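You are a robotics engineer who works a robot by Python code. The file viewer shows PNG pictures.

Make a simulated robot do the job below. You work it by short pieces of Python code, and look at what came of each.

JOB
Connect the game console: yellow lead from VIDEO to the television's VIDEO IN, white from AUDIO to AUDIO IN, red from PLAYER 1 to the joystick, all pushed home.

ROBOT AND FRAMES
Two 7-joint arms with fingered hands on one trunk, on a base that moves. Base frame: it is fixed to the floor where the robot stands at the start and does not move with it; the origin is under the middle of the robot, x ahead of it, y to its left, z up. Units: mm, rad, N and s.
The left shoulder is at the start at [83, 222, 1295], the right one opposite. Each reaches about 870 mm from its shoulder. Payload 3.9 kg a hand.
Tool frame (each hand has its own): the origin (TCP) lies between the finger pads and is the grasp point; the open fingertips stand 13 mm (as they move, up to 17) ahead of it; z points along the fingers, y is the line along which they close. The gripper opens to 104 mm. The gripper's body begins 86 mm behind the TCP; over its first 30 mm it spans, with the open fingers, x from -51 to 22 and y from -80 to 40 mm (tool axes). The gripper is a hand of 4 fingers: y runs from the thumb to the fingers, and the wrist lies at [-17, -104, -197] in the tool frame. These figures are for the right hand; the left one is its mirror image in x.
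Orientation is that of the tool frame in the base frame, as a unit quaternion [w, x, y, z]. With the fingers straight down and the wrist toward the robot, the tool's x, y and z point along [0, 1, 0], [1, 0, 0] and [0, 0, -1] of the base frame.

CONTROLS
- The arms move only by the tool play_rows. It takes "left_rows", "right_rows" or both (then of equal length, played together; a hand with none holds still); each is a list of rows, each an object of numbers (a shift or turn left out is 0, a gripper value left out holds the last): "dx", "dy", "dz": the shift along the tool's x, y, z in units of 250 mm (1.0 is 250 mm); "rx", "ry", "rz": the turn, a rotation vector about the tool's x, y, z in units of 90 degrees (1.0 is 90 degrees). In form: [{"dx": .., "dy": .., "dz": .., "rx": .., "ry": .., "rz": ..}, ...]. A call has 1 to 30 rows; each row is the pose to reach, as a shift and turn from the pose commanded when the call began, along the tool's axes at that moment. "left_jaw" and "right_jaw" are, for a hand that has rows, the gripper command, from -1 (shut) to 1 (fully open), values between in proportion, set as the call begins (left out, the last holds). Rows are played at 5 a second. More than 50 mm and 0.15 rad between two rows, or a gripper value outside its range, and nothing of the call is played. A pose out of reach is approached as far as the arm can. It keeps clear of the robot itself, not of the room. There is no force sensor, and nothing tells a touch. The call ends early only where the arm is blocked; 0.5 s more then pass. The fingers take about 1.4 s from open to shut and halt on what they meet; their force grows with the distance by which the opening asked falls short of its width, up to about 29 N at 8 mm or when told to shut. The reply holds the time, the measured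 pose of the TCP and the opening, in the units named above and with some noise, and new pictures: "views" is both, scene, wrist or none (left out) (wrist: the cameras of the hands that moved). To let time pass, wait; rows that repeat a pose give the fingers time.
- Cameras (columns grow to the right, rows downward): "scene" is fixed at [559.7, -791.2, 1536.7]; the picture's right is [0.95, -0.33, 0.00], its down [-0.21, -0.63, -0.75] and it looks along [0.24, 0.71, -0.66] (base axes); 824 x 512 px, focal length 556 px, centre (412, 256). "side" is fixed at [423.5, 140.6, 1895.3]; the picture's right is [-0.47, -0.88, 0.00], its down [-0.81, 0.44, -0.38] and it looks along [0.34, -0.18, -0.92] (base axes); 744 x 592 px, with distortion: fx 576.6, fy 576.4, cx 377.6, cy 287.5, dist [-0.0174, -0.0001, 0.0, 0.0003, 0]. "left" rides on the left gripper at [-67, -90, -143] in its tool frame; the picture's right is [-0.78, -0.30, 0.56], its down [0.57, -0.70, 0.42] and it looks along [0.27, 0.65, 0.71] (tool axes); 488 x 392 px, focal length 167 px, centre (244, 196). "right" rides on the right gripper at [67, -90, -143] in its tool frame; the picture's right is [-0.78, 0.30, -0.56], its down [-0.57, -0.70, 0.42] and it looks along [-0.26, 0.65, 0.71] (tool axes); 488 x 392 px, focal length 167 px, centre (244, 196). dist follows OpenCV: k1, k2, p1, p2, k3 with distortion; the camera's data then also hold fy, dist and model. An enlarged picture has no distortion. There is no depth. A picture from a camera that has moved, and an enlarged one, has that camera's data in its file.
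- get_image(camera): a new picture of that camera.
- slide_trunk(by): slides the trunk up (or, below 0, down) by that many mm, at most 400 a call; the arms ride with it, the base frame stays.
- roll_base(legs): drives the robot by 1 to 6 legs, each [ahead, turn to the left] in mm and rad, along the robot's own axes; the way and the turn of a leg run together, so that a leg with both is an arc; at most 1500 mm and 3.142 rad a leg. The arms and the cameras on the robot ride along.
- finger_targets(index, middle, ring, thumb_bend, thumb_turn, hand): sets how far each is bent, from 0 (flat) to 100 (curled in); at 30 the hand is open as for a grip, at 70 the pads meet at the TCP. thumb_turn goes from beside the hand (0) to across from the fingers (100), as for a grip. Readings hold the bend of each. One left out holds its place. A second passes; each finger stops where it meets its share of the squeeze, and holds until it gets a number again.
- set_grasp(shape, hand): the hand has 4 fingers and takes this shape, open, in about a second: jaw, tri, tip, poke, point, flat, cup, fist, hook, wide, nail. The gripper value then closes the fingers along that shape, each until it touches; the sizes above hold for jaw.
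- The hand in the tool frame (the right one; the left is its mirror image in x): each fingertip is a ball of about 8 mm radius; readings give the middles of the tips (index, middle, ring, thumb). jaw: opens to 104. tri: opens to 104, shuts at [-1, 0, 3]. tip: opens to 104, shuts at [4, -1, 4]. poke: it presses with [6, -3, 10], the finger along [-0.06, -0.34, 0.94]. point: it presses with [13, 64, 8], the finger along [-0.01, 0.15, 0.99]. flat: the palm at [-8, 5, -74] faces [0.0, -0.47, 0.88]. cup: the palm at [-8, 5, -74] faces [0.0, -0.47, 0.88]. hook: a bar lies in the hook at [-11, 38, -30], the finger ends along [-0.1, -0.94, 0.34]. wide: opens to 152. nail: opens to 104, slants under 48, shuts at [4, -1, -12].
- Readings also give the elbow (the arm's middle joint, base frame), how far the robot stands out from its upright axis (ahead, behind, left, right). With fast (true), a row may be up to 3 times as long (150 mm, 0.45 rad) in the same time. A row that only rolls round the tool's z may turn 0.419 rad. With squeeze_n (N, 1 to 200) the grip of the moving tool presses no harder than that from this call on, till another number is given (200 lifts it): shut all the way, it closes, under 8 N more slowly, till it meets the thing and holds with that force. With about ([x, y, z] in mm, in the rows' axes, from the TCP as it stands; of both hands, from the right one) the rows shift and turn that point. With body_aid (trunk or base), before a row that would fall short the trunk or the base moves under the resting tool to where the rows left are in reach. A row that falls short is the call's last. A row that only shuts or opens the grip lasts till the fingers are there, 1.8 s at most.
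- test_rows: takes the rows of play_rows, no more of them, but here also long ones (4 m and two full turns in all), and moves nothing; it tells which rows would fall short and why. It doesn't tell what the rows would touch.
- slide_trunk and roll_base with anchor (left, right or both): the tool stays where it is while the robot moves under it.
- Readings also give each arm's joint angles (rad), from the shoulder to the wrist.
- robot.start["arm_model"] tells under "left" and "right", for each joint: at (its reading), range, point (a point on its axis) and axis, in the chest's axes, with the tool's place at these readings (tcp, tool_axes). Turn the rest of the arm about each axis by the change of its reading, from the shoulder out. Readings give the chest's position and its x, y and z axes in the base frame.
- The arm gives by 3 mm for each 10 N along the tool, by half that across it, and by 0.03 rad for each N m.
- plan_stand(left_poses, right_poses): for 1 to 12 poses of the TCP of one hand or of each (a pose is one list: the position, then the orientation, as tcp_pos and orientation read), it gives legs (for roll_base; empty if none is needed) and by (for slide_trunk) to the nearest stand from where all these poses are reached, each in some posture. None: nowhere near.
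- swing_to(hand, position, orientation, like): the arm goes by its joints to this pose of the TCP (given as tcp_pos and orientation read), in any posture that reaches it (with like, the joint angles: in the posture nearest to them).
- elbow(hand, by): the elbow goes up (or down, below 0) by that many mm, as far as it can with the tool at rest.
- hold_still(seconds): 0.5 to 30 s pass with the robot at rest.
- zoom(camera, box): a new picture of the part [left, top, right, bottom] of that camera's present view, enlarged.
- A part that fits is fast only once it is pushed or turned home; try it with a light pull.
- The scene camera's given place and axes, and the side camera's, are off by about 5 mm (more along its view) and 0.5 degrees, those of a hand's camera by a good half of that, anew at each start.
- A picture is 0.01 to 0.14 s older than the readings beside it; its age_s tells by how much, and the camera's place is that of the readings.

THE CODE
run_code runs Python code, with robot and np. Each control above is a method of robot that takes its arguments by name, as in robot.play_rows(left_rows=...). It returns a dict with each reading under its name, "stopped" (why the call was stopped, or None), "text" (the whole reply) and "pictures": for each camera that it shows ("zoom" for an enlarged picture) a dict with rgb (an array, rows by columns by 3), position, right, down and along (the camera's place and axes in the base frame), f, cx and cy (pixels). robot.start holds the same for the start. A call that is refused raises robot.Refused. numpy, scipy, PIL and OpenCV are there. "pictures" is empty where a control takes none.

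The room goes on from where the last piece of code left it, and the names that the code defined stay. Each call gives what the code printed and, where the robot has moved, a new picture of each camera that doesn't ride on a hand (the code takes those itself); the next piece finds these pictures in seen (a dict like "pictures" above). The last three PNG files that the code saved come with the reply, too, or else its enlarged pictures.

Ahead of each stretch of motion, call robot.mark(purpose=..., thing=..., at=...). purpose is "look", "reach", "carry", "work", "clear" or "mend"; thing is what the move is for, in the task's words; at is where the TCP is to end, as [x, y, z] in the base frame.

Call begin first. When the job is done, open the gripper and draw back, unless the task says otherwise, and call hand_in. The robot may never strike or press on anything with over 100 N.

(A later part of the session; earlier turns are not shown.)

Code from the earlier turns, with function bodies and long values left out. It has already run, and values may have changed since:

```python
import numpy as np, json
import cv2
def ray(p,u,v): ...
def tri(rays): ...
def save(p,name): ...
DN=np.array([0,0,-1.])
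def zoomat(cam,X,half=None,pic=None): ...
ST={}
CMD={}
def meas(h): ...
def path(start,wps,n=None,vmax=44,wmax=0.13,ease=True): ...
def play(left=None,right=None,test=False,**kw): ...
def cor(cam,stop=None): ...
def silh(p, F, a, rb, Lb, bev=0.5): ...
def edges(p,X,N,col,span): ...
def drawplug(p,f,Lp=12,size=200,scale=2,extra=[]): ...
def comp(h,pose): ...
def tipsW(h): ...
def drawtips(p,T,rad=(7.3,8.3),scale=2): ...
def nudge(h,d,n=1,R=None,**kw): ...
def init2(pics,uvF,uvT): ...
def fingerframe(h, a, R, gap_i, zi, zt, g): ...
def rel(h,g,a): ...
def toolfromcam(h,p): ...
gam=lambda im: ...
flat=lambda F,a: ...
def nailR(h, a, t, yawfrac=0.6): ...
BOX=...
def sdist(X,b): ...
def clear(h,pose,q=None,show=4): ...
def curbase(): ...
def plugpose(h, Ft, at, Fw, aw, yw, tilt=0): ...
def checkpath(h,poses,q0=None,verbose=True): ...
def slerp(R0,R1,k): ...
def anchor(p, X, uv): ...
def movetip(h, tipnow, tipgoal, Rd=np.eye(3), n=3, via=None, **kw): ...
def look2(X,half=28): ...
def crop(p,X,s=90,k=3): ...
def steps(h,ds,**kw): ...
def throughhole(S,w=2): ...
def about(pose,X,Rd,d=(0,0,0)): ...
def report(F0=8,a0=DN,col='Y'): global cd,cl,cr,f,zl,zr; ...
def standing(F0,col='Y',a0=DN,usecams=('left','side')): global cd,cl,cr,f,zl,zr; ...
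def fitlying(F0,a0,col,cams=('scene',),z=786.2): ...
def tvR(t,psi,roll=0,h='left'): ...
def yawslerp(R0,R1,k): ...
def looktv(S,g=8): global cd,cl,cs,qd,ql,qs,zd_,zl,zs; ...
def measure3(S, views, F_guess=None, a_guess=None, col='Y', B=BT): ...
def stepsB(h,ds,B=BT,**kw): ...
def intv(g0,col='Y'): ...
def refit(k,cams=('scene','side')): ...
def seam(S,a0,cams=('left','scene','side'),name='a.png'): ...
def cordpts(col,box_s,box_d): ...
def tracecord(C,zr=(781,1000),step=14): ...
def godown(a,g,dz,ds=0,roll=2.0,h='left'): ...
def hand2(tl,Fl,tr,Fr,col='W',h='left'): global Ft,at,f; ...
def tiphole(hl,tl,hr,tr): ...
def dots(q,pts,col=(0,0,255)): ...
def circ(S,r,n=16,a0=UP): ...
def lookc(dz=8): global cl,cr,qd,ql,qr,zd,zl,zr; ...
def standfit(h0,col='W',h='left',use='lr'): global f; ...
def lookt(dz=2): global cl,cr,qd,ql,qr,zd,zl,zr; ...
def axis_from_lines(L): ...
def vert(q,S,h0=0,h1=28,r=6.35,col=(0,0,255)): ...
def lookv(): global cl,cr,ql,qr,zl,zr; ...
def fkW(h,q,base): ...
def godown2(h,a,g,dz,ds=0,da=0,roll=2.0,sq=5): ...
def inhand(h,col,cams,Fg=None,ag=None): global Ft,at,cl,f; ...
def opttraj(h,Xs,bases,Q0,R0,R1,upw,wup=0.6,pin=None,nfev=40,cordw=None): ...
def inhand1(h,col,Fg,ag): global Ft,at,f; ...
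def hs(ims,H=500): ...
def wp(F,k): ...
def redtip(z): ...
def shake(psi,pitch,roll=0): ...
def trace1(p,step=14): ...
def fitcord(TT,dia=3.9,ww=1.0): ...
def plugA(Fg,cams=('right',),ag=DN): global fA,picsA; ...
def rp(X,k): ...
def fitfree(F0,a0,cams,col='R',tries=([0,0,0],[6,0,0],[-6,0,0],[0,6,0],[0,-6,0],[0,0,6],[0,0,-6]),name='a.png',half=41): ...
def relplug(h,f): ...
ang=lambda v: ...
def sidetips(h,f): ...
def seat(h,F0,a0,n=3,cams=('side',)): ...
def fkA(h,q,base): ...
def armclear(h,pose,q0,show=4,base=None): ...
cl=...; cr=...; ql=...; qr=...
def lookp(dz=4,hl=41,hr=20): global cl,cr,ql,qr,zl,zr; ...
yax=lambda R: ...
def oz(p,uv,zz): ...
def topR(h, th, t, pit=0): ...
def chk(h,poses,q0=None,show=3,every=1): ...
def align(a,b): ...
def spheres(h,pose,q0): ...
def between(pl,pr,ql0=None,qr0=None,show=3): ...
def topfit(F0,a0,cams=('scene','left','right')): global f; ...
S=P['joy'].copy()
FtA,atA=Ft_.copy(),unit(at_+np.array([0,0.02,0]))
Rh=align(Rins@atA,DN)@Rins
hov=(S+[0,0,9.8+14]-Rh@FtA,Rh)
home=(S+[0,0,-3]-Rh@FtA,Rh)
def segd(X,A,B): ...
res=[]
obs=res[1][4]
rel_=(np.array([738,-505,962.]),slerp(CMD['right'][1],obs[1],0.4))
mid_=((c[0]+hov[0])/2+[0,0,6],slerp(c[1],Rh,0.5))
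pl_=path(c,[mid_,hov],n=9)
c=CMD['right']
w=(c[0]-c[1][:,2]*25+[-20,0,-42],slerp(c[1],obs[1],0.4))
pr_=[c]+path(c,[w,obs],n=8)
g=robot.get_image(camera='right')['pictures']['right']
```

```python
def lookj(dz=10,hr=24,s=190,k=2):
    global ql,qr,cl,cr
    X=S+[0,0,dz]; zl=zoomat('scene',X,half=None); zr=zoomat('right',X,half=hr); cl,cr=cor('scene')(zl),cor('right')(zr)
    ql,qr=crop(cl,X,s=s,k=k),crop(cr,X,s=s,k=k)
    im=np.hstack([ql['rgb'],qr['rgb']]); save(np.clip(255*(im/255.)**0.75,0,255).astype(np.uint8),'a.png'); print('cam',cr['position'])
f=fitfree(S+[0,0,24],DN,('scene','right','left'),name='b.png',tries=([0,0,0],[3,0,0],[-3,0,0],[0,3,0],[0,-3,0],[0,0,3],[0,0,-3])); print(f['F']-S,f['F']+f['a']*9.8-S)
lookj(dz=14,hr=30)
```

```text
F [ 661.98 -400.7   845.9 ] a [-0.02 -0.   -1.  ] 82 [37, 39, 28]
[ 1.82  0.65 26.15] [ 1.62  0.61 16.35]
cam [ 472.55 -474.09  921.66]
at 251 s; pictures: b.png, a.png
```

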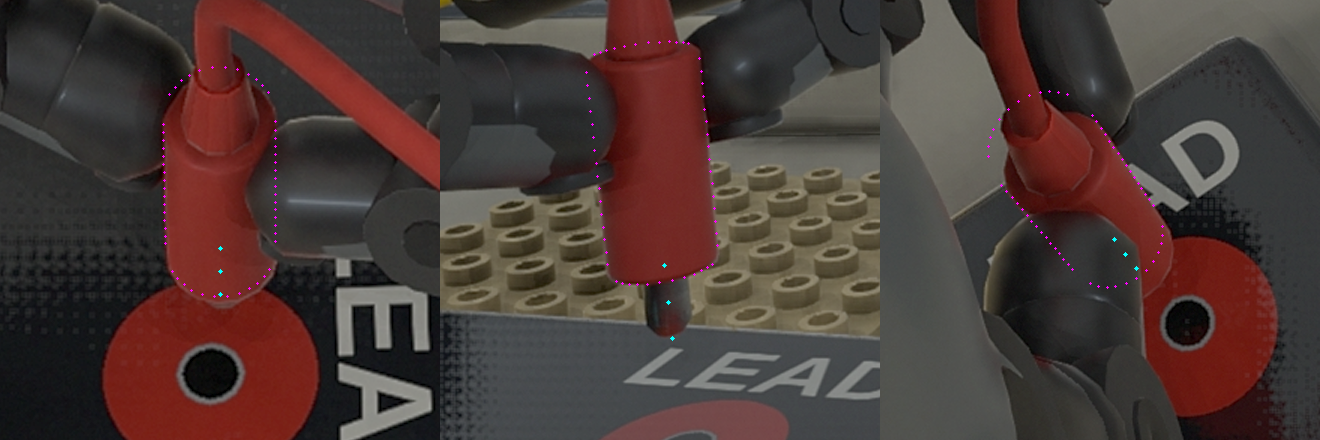

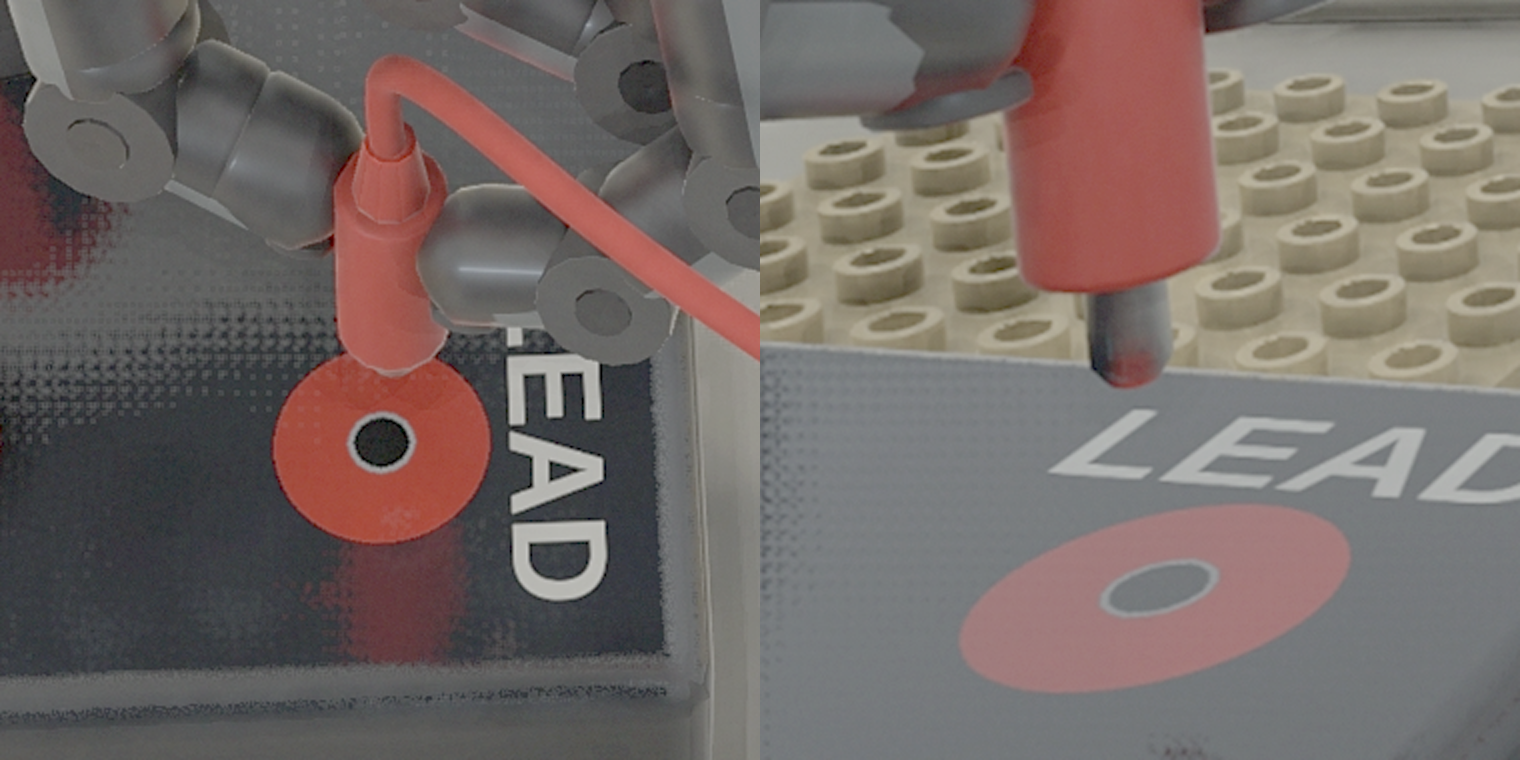

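```python
tip=tiphole((381,441),(394,363),(400,588),(373,384))
d=S+[0,0,3.0]-tip
robot.mark(purpose='work',thing='red plug into the joystick',at=list(np.round(home[0])))
r=steps('left',[d*[0.6,0.6,0.35],d*[1,1,0.75],d])
lookj(dz=6,hr=24)
```

```text
tip-S [ 2.25  1.14 14.5 ] [0.09, 0.09] cam shifts [ 0.17 -0.38 -0.18] [-0.84 -0.18 -1.71]
left t 251.9 rows 3 pos [ 660.  -403.3  842.2] err [-1.3  -0.13  1.42] rot err [0.08 0.02 0.2 ] w 6.4 q [0.738, 0.6, -1.332, 1.955, 0.169, -1.33, 1.894]
cam [ 472.26 -475.59  921.85]
at 252 s; pictures: scene, side, a.png
```

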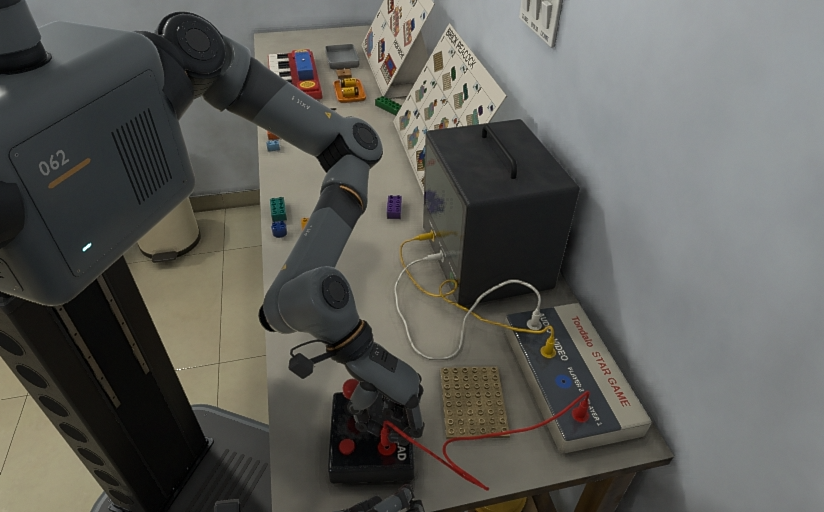

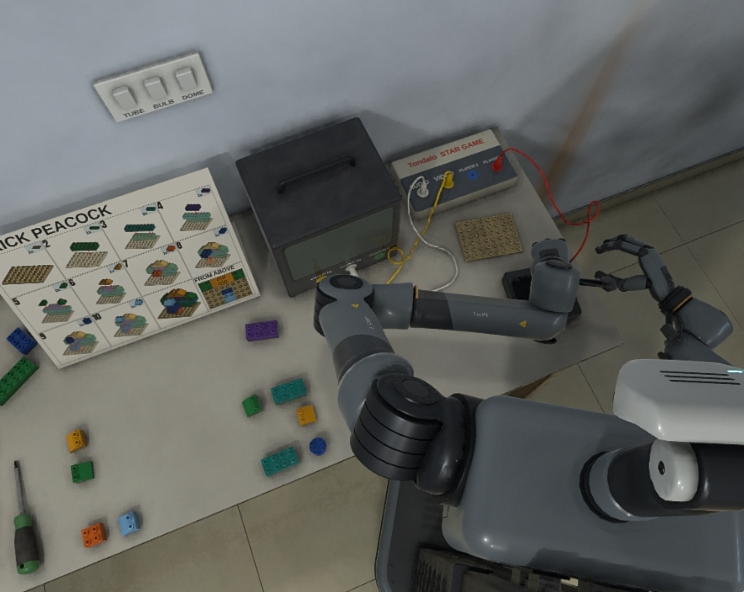

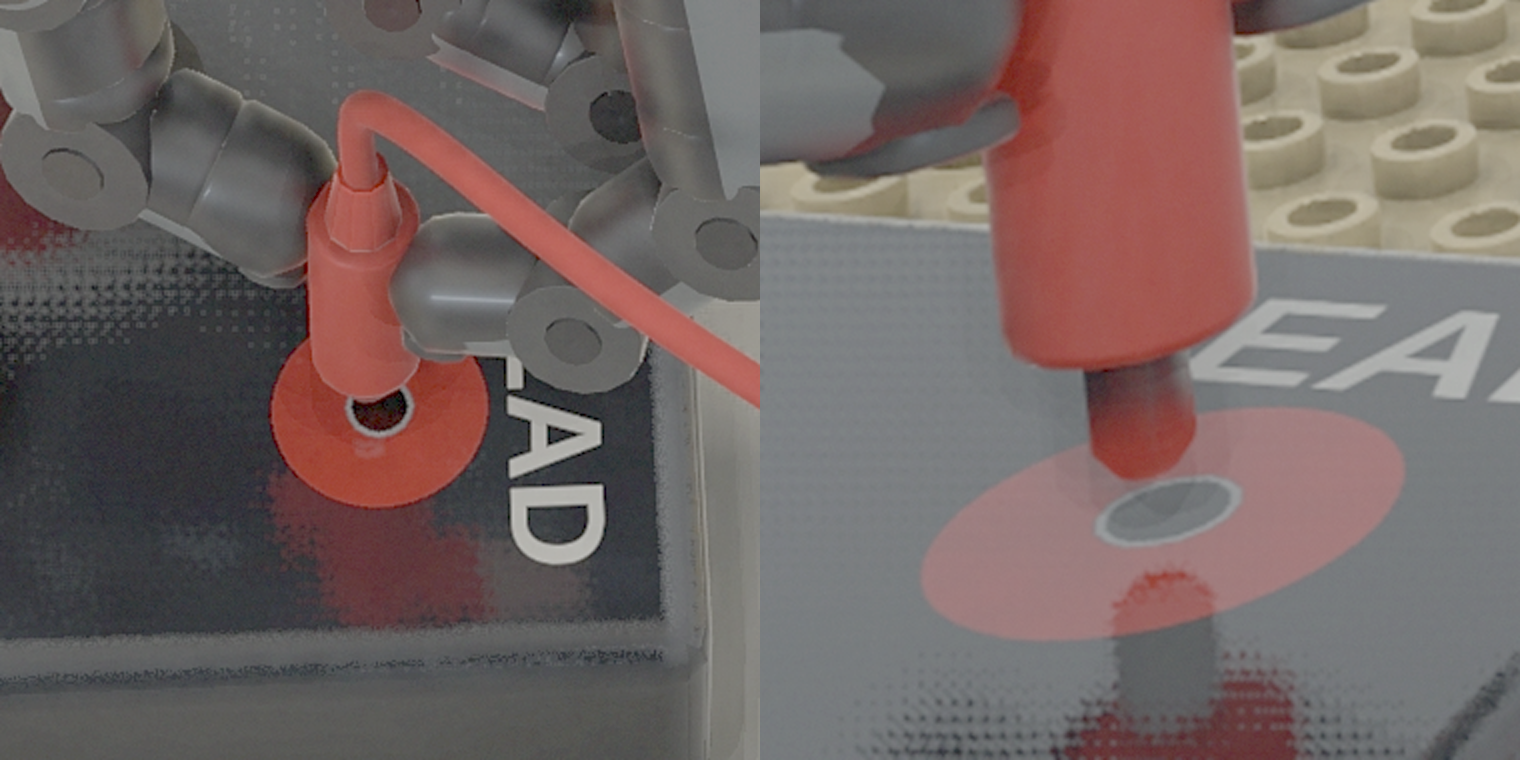

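```python
tip=tiphole((379,409),(367,390),(408,511),(387,471))
b_=anchor(qr,S,(408,511)); o,d1=ray(b_,387,471); o,d2=ray(b_,403,577); om=o*[1,1,-1]+[0,0,2*S[2]]
t2,e=tri([(o,d1),(om,d2*[1,1,-1])]); print('by reflection',t2-S,e)
d=S+[0,0,0.9]-(tip+t2)/2; print(d)
r=steps('left',[d*[0.8,0.8,1]])
lookj(dz=6,hr=24)
```

```text
tip-S [-1.08  0.71  3.24] [0.25, 0.25] cam shifts [ 0.28 -0.02  0.03] [-0.77  0.7  -0.93]
by reflection [-1.41  0.23  3.33] [0.11, 0.11]
[ 1.25 -0.47 -2.39]
left t 252.6 rows 1 pos [ 662.3 -403.6  840.5] err [ 0.01 -0.05  2.11] rot err [0.09 0.01 0.14] w 6.4 q [0.737, 0.599, -1.333, 1.946, 0.164, -1.321, 1.894]
cam [ 472.26 -475.69  921.85]
at 253 s; pictures: scene, side, a.png
```

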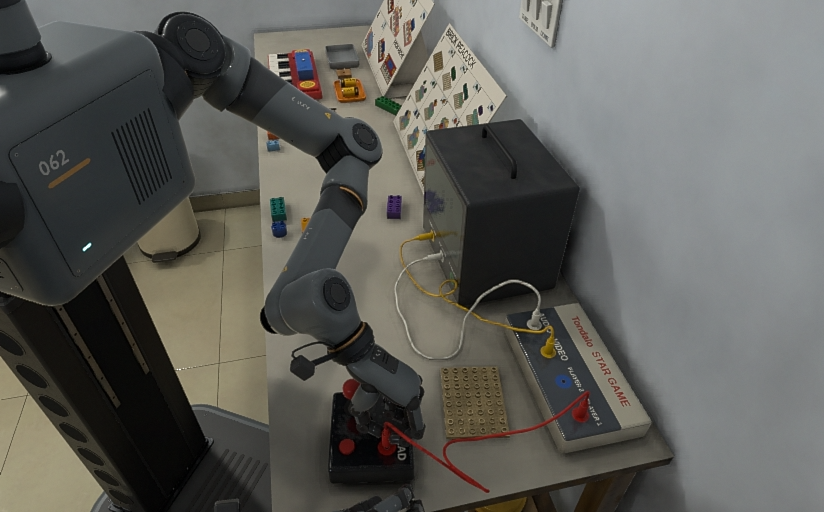

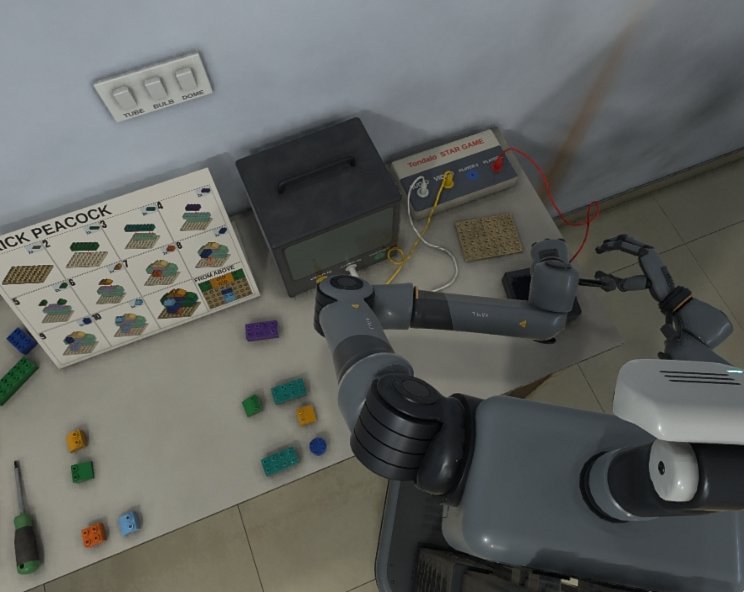

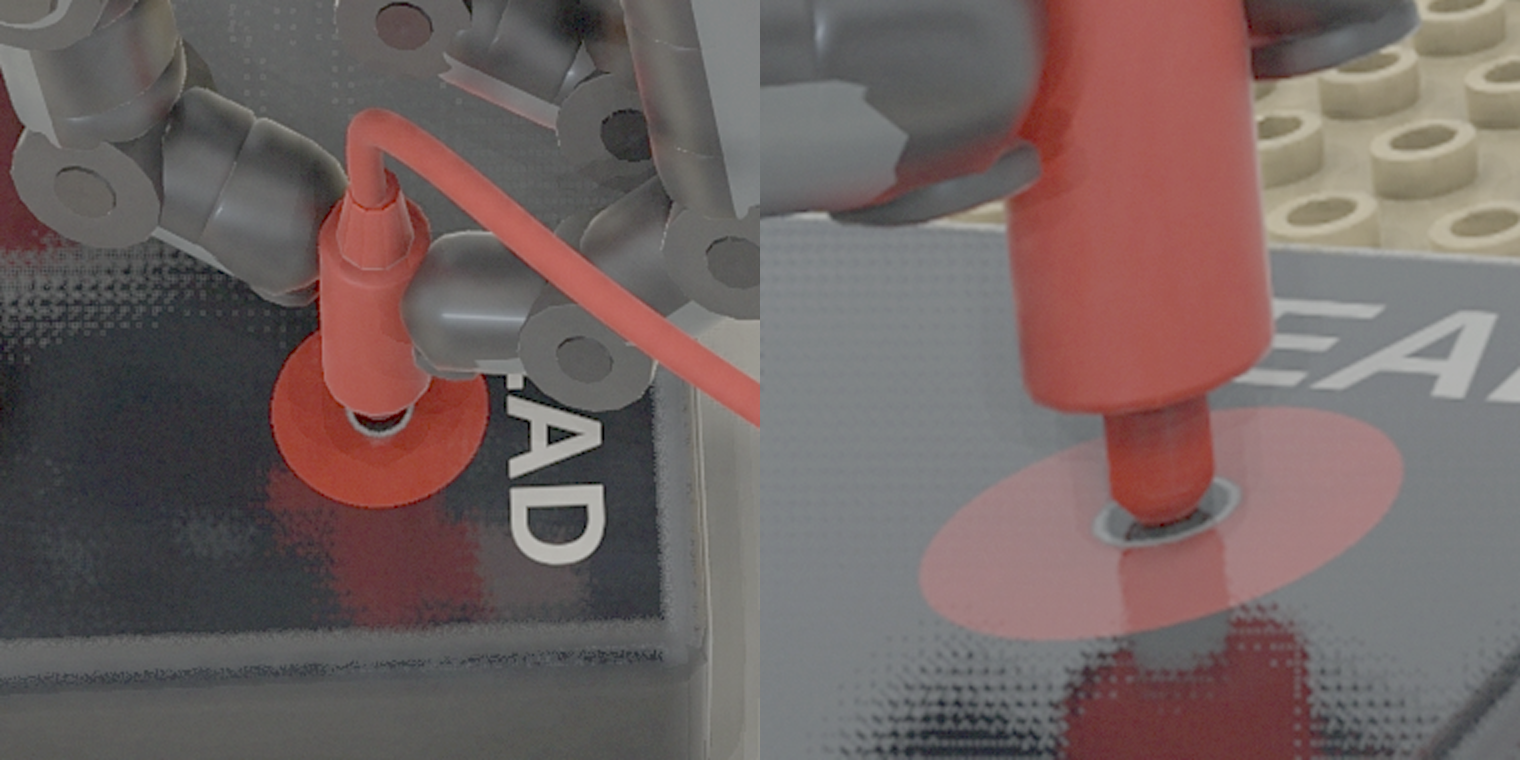

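```python
r=steps('left',[[0,0,-1.3],[0,0,-2.4]])
r=steps('left',[[0,0,-0.6],[0,0,-2.0],[0,0,-3.5],[0,0,-5]],left_jaw=-1,squeeze_n=20)
lookj(dz=8,hr=28); print(ST['left_fingertips'])
```

```text
left t 253.1 rows 2 pos [ 662.2 -403.3  836.4] err [-0.09  0.25  0.41] rot err [0.01 0.09 0.03] w 6.3 q [0.733, 0.597, -1.335, 1.941, 0.161, -1.316, 1.894]
left t 254.3 rows 4 pos [ 662.7 -401.8  835.9] err [0.41 1.75 4.91] rot err [-0.18 -0.02  0.06] w 5.9 q [0.728, 0.597, -1.337, 1.937, 0.152, -1.309, 1.897]
cam [ 471.96 -475.39  921.95]
[[-7.7, 8.2, -12.6], [10.9, -2.4, -56.9], [30.2, -5.4, -63.9], [1.0, -14.8, -13.3]]
at 254 s; pictures: scene, side, a.png
```

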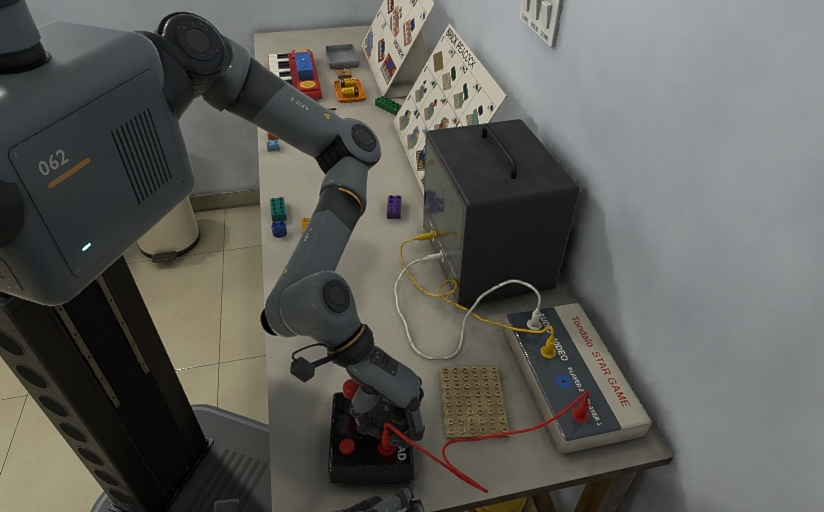

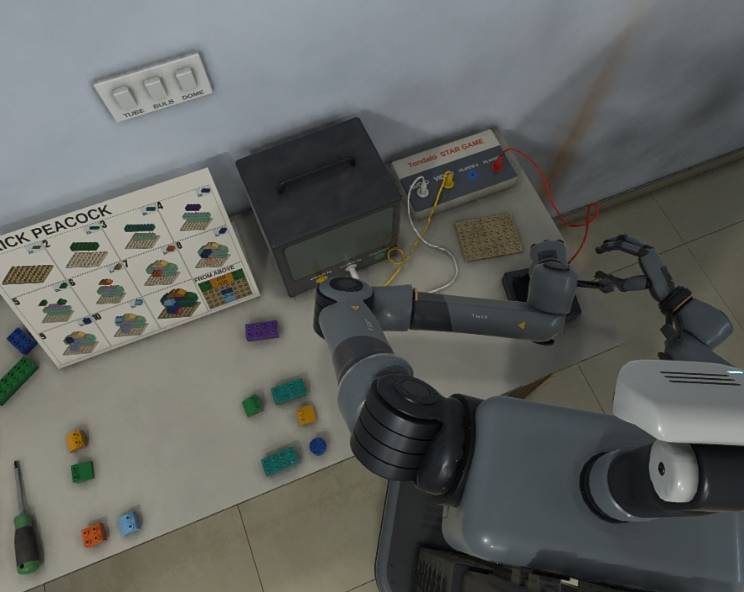

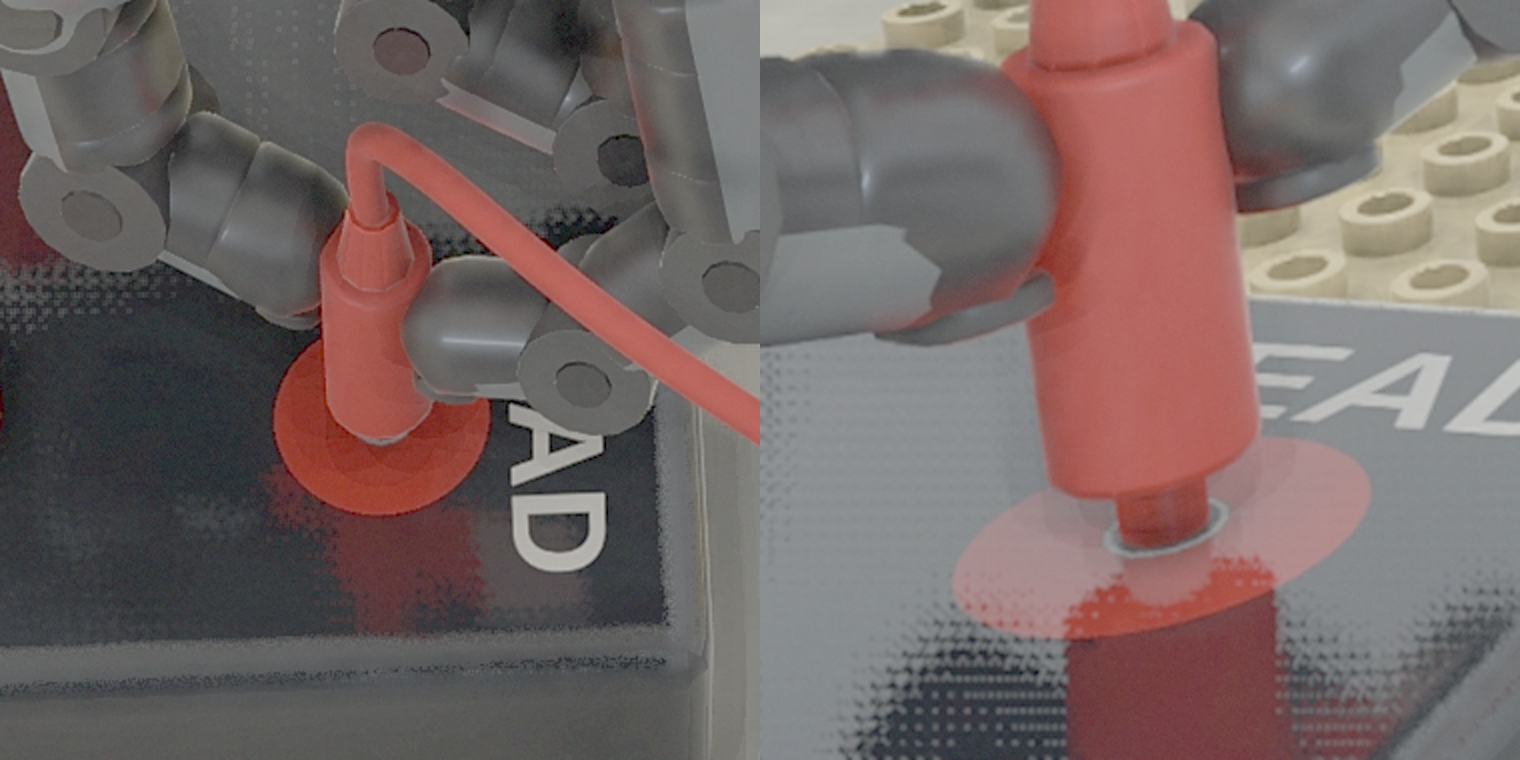

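```python
r=steps('left',[np.array([-0.2,-1.6,-8.0])*k for k in(0.3,0.55,0.8,1)])
lookj(dz=8,hr=28); print(ST['left_fingertips'])
print(armclear('left',meas('left'),np.array(ST['left_joint angles']),show=4)[2])
```

```text
left t 255.3 rows 4 pos [ 663.  -403.8  828.2] err [0.91 1.35 5.21] rot err [-0.18 -0.02  0.06] w 6.0 q [0.721, 0.588, -1.342, 1.915, 0.143, -1.295, 1.897]
cam [ 471.86 -475.09  922.15]
[[-7.6, 6.3, -12.2], [10.9, -2.4, -56.9], [30.2, -5.4, -63.9], [1.0, -14.8, -13.3]]
[(12, 'thIP', 'btn'), (14, 'thIP', 'joy'), (14, 'thbase', 'ball'), (15, 'iDIP', 'joy')]
at 256 s; pictures: scene, side, a.png
```

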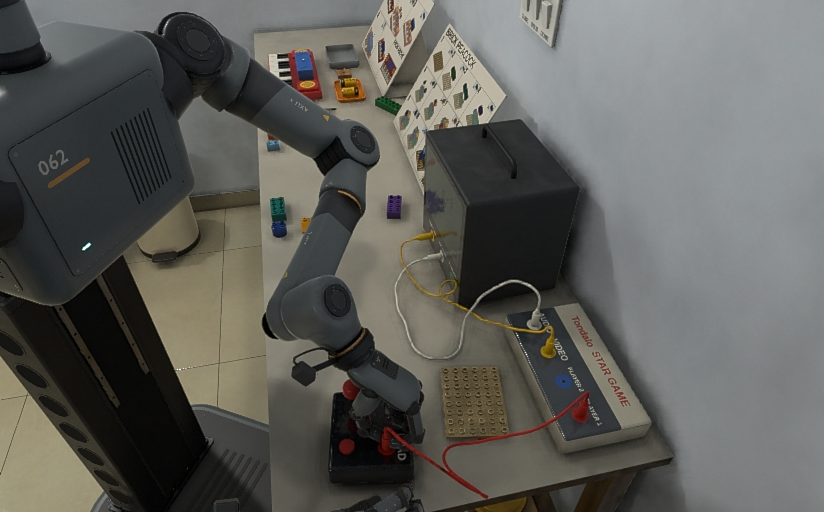

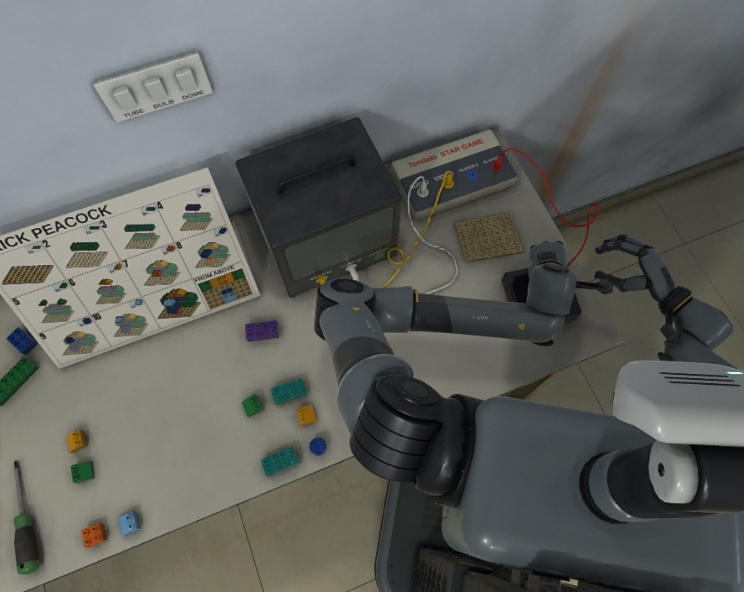

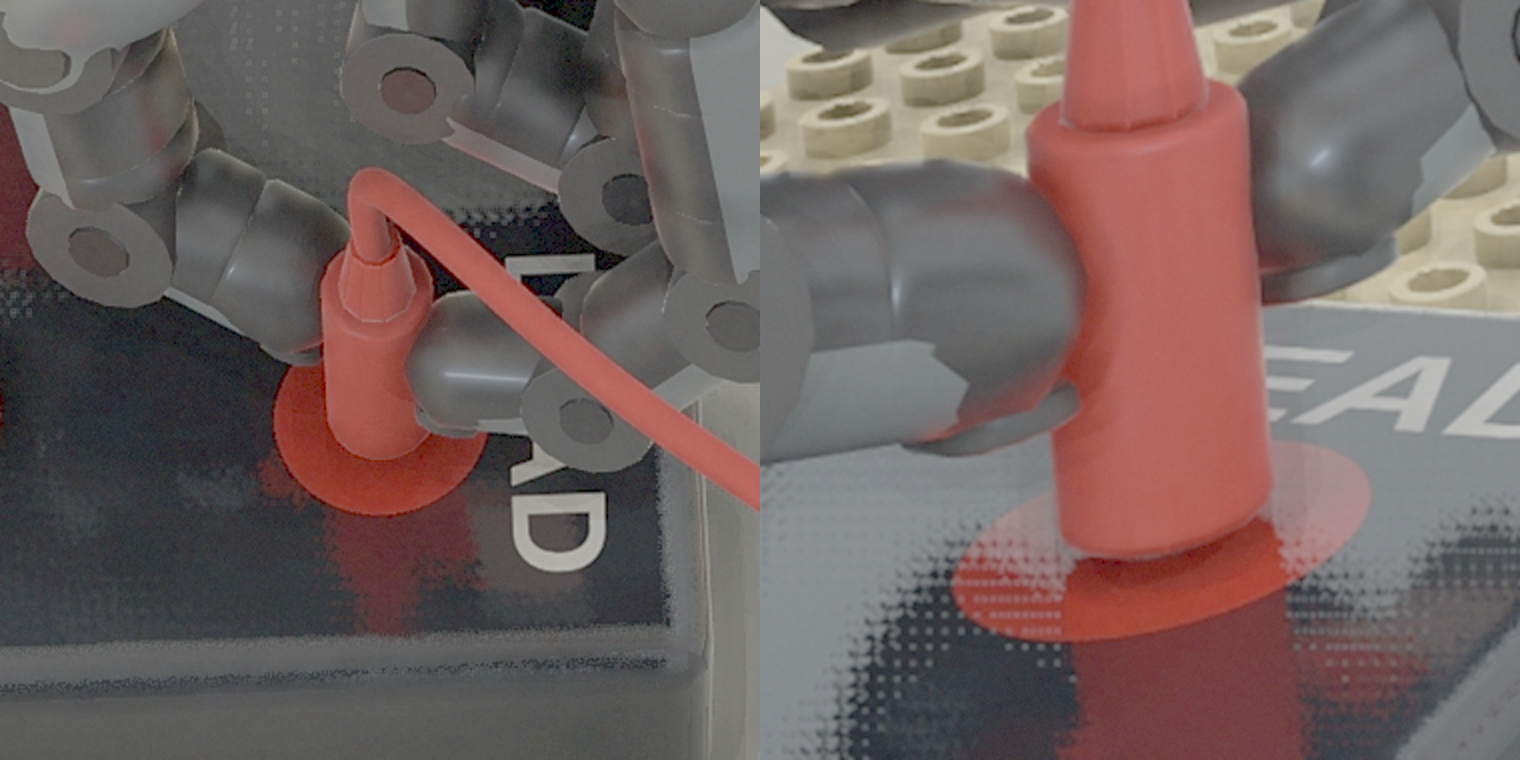

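```python
r=steps('left',[np.array([-0.4,-0.8,-5.5])*k for k in(0.4,0.75,1)],left_jaw=-1,squeeze_n=23)
lookj(dz=8,hr=28); print(ST['left_fingertips'])
print(armclear('left',meas('left'),np.array(ST['left_joint angles']),show=4)[2])
```

```text
left t 256.3 rows 3 pos [ 662.4 -404.   826.3] err [0.71 1.95 8.81] rot err [-0.37 -0.12  0.25] w 6.0 q [0.717, 0.583, -1.344, 1.904, 0.134, -1.29, 1.899]
cam [ 472.86 -472.78  922.75]
[[-7.6, 6.3, -12.2], [10.9, -2.4, -56.9], [30.2, -5.4, -63.9], [1.0, -14.8, -13.3]]
[(10, 'thIP', 'btn'), (12, 'thIP', 'joy'), (12, 'thbase', 'ball'), (13, 'iDIP', 'joy')]
at 256 s; pictures: scene, side, a.png
```

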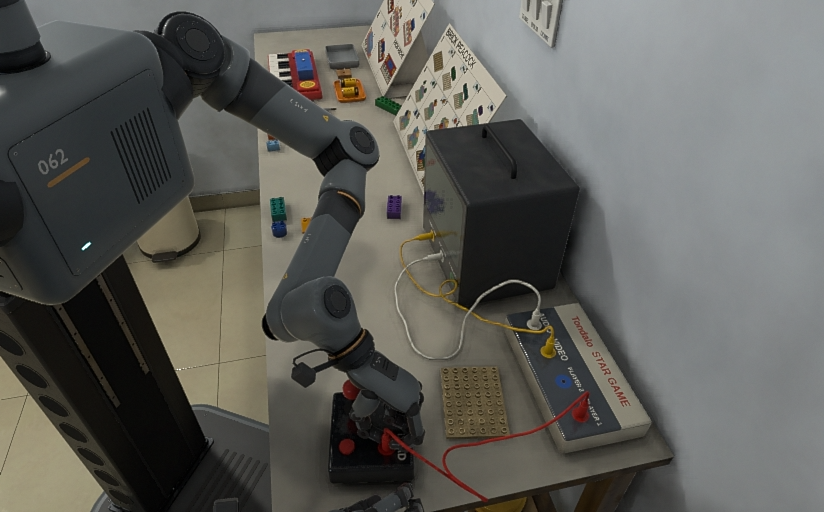

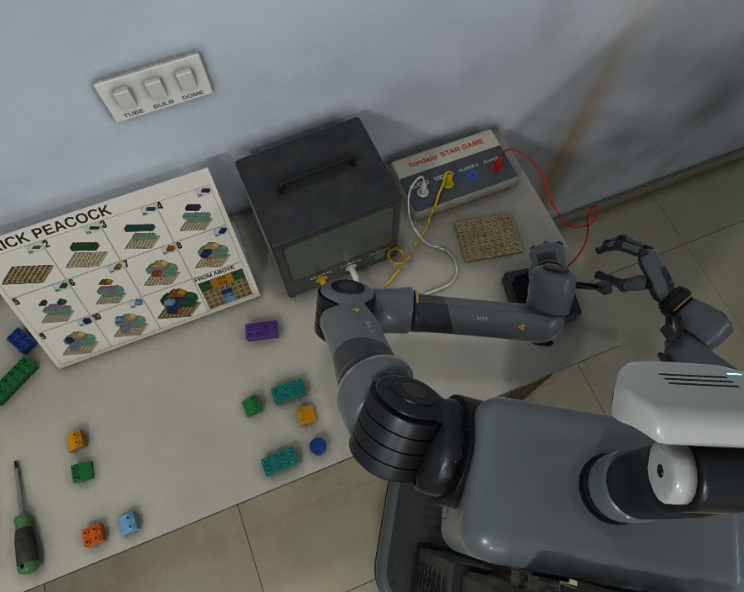

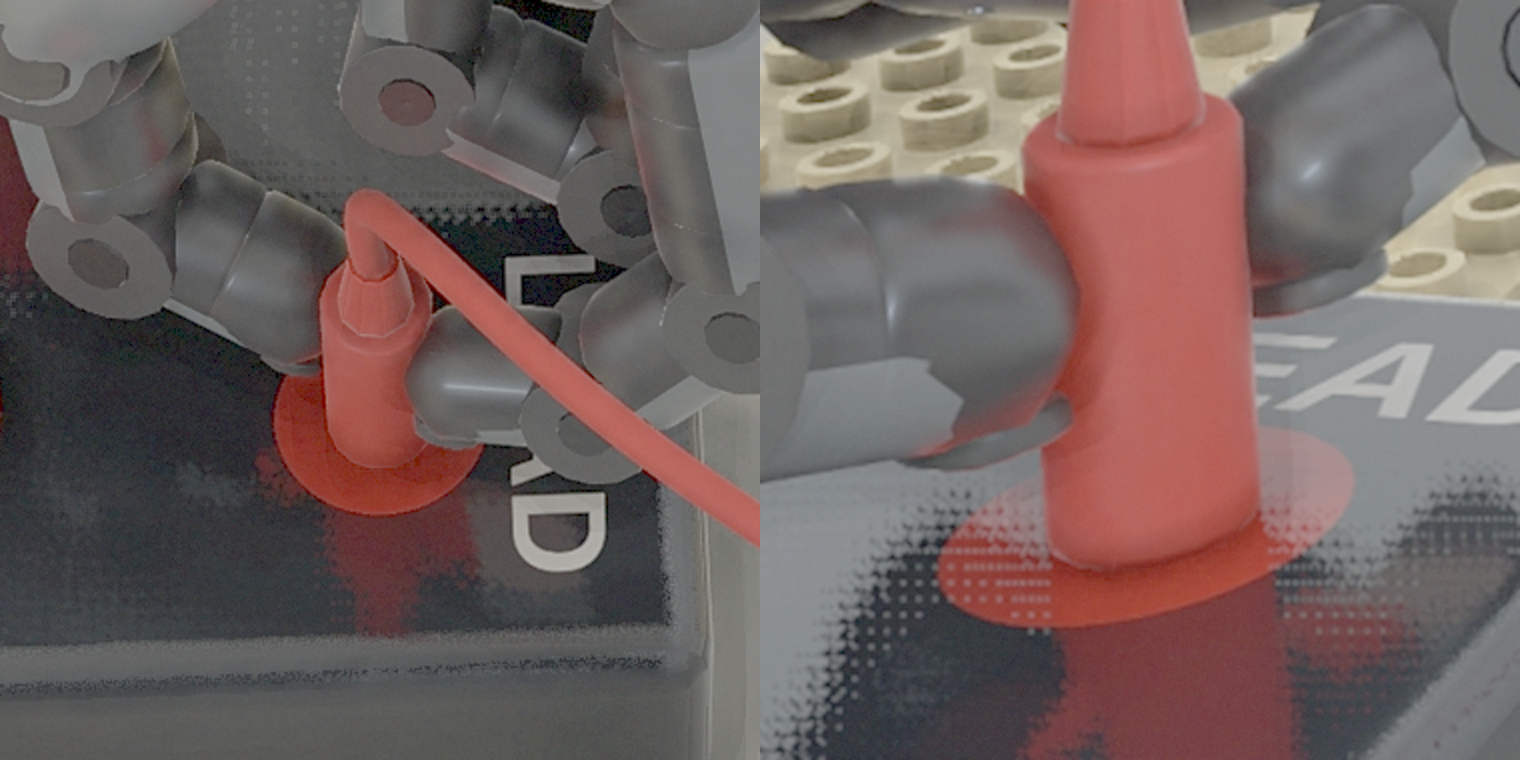

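```python
def shot():
    zr=zoomat('right',S+[0,0,2],half=17); return crop(cor('right')(zr),S+[0,0,2],s=190,k=2)['rgb']
r=steps('left',[[0,-0.3,-1.0],[0,-0.4,-1.6]]); a1=shot()
r=steps('left',[[0.3,1.2,5],[0.6,2.3,9.6]],left_jaw=-1,squeeze_n=2); a2=shot()
r=steps('left',[[0,0.3,1.8],[0,0.6,3.5]]); a3=shot()
im=np.hstack([cv2.resize(a,(520,520)) for a in(a1,a2,a3)]); save(np.clip(255*(im/255.)**0.75,0,255).astype(np.uint8),'a.png')
z=zoomat('right',S+[0,0,-10],half=80); save(cv2.resize(z['rgb'],None,fx=2,fy=2,interpolation=cv2.INTER_CUBIC),'b.png')
```

```text
left t 257.1 rows 2 pos [ 662.6 -404.1  824.4] err [0.91 2.25 8.51] rot err [-0.37 -0.12  0.25] w 6.8 q [0.717, 0.581, -1.344, 1.901, 0.134, -1.286, 1.899]
left t 258.0 rows 2 pos [ 663.  -401.9  826.4] err [0.71 2.15 0.91] rot err [0.11 0.15 0.02] w 4.9 q [0.714, 0.59, -1.339, 1.92, 0.141, -1.299, 1.894]
left t 259.4 rows 2 pos [ 661.8 -402.9  828.4] err [-0.49  0.55 -0.59] rot err [0.11 0.15 0.02] w 5.0 q [0.716, 0.59, -1.335, 1.925, 0.145, -1.306, 1.89]
at 259 s; pictures: scene, side, a.png, b.png
```

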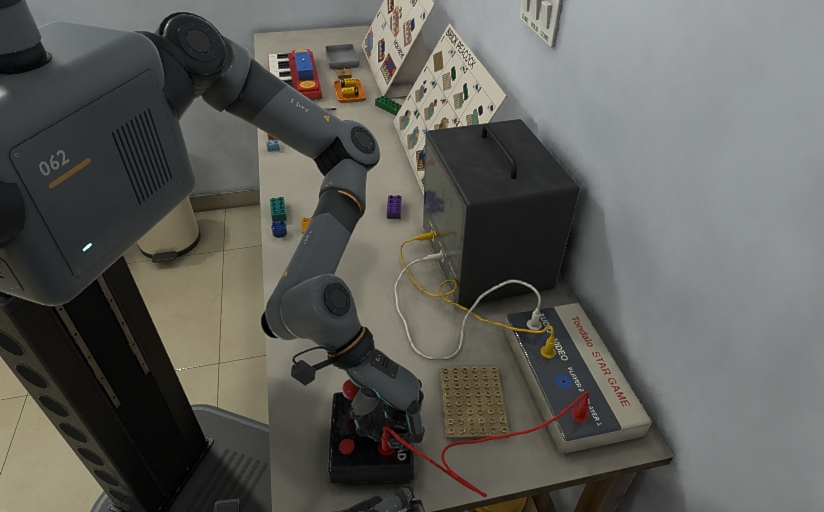

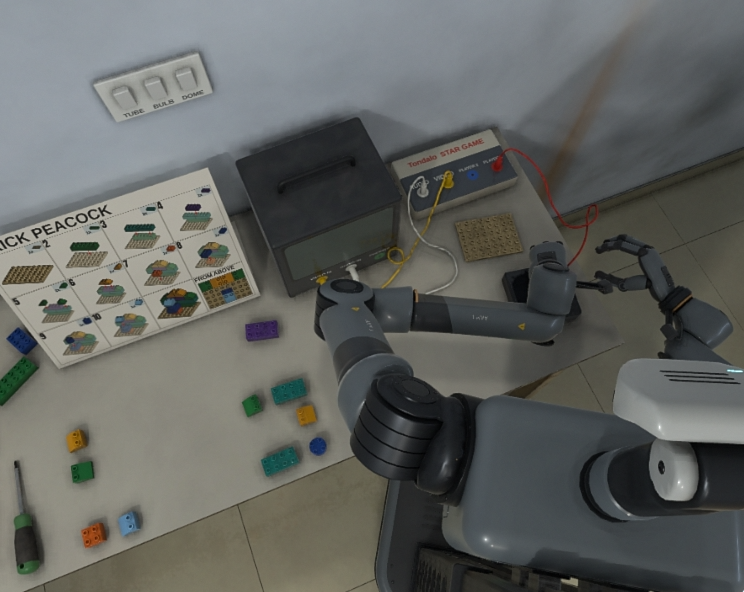

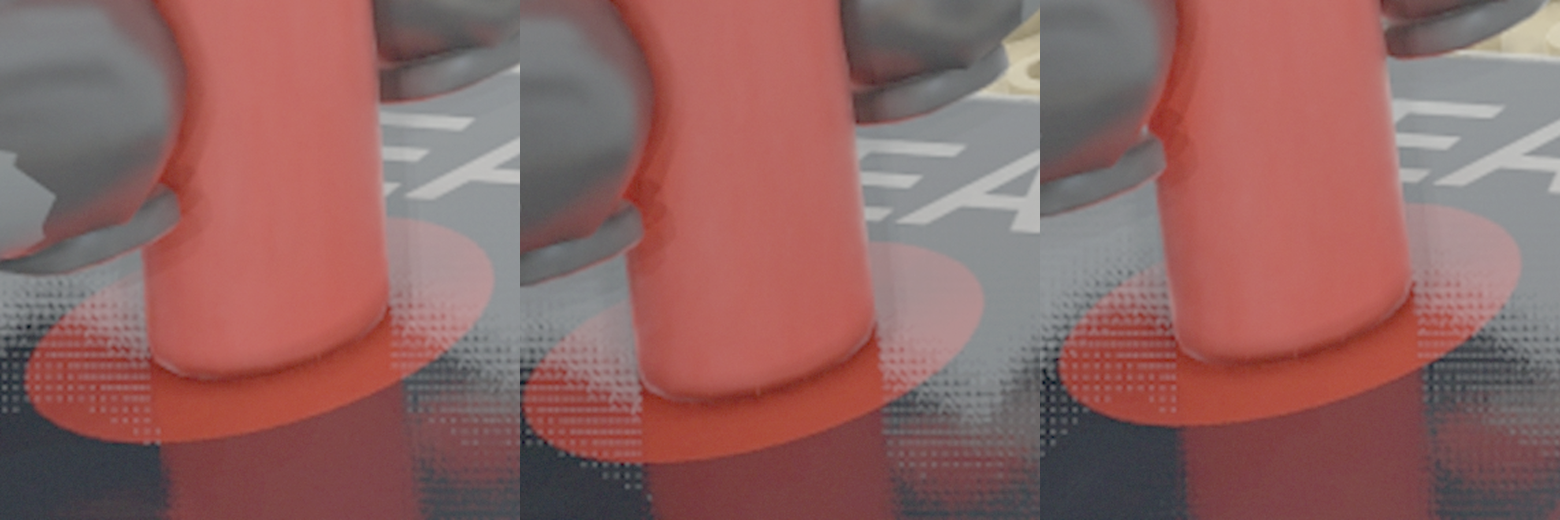

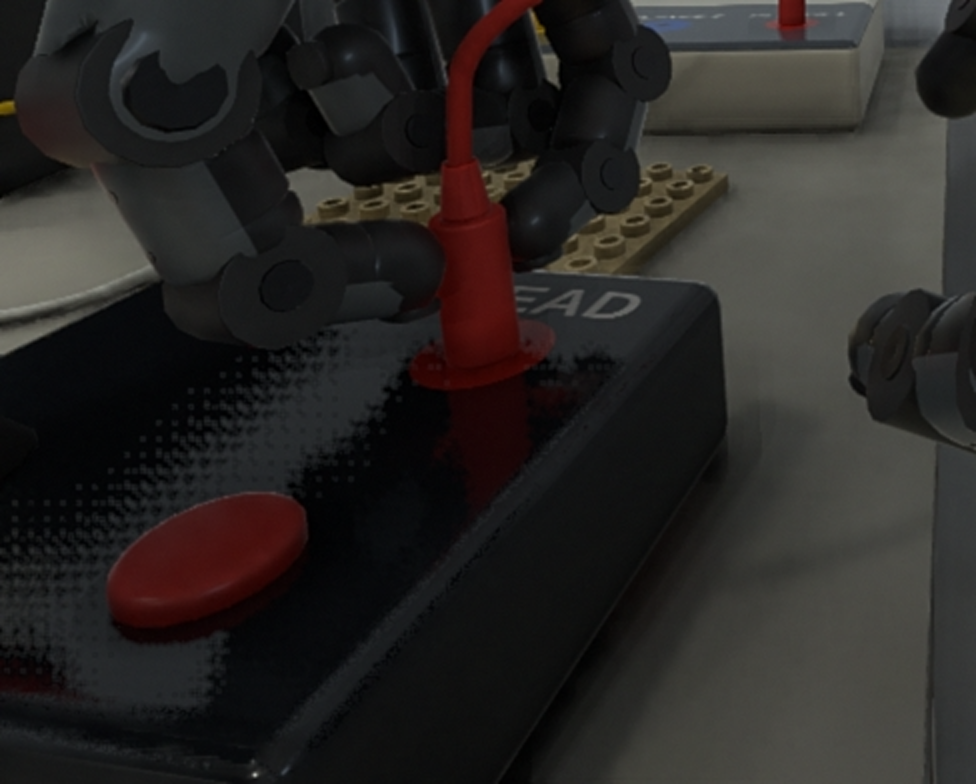

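```python
c=CMD['left']; c0=(c[0]+[0,0,-1.8],c[1])
l1=path(c0,[(c[0]+[7,9,18],c[1]),(c[0]+[16,32,66],c[1])],vmax=20)
lend=(np.array([690,-320,1000.]),c[1]); l2=path(l1[-1],[lend],vmax=30)
cr_=CMD['right']; rend=(np.array([545,-575,925.]),cr_[1]); r2=path(cr_,[(cr_[0]+[-30,-36,28],cr_[1]),rend],vmax=30)
BOX['rplug2']=(S[:2],0,[6.4,6.4],[820,850])
q=chk('left',[c0]+l1+l2); chk('right',r2,every=2); print(len(l1),len(l2),len(r2)); print(play(left=[c0]+l1+l2,right=r2,test=True)[:25])
```

```text
0 [ 662. -403.  827.] [ 0.71  0.59 -1.34  1.92  0.14 -1.3   1.89] 0 [(10, 'thIP', 'btn'), (13, 'thIP', 'joy'), (13, 'thbase', 'ball')]
1 [ 666. -399.  838.] [ 0.72  0.61 -1.32  1.96  0.15 -1.31  1.88] 0 [(14, 'thIP', 'rplug2'), (15, 'thMP', 'ball'), (19, 'thbase', 'ball')]
2 [ 671. -392.  852.] [ 0.72  0.65 -1.3   2.01  0.18 -1.33  1.87] 0 [(11, 'thMP', 'ball'), (18, 'thIP', 'ball'), (23, 'thIP', 'rplug2')]
3 [ 674. -384.  869.] [ 0.72  0.69 -1.28  2.07  0.21 -1.36  1.86] 0 [(10, 'thIP', 'ball'), (18, 'thMP', 'ball'), (38, 'thIP', 'rplug2')]
4 [ 677. -377.  884.] [ 0.73  0.72 -1.25  2.12  0.23 -1.38  1.84] 0 [(9, 'thIP', 'ball'), (31, 'thMP', 'ball'), (48, 'rDIP', 'ball')]
5 [ 678. -371.  895.] [ 0.73  0.74 -1.24  2.15  0.25 -1.4   1.84] 0 [(16, 'thIP', 'ball'), (42, 'thMP', 'ball'), (54, 'rDIP', 'ball')]
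6 [ 680. -363.  911.] [ 0.74  0.77 -1.21  2.21  0.28 -1.43  1.83] 0 [(31, 'thIP', 'ball'), (58, 'thMP', 'ball'), (66, 'rDIP', 'ball')]
7 [ 683. -352.  935.] [ 0.74  0.82 -1.16  2.28  0.33 -1.47  1.82] 0 [(55, 'thIP', 'ball'), (81, 'elbow', 'tv'), (81, 'thMP', 'ball')]
8 [ 686. -339.  960.] [ 0.75  0.87 -1.11  2.35  0.39 -1.51  1.8 ] 0 [(80, 'thIP', 'ball'), (82, 'elbow', 'tv'), (103, 'iDIP', 'ball')]
9 [ 688. -328.  984.] [ 0.76  0.91 -1.05  2.41  0.45 -1.54  1.79] 0 [(84, 'elbow', 'tv'), (104, 'thIP', 'ball'), (123, 'iDIP', 'ball')]
10 [ 690. -320. 1000.] [ 0.76  0.94 -1.    2.45  0.5  -1.56  1.78] 0 [(87, 'elbow', 'tv'), (121, 'thIP', 'ball'), (138, 'iDIP', 'ball')]
0 [ 629. -505.  858.] [ 0.19  1.08 -0.92  1.77  0.6   0.42  0.91] 0 [(53, 'cap', 'table'), (55, 'thIP', 'table'), (63, 'slab', 'table')]
2 [ 597. -539.  887.] [ 0.18  1.23 -0.9   1.81  0.61  0.5   0.99] 0 [(85, 'cap', 'table'), (86, 'thIP', 'table'), (99, 'slab', 'table')]
4 [ 559. -567.  915.] [ 0.13  1.39 -0.87  1.84  0.63  0.6   1.07] 0 [(123, 'thIP', 'table'), (130, 'cap', 'table'), (138, 'thMP', 'table')]
5 [ 545. -575.  925.] [ 0.11  1.45 -0.85  1.86  0.64  0.64  1.08] 0 [(135, 'thIP', 'table'), (146, 'cap', 'table'), (150, 'thMP', 'table')]
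5 5 6
every row is in reach
lef
at 259 s; pictures: scene, side
```

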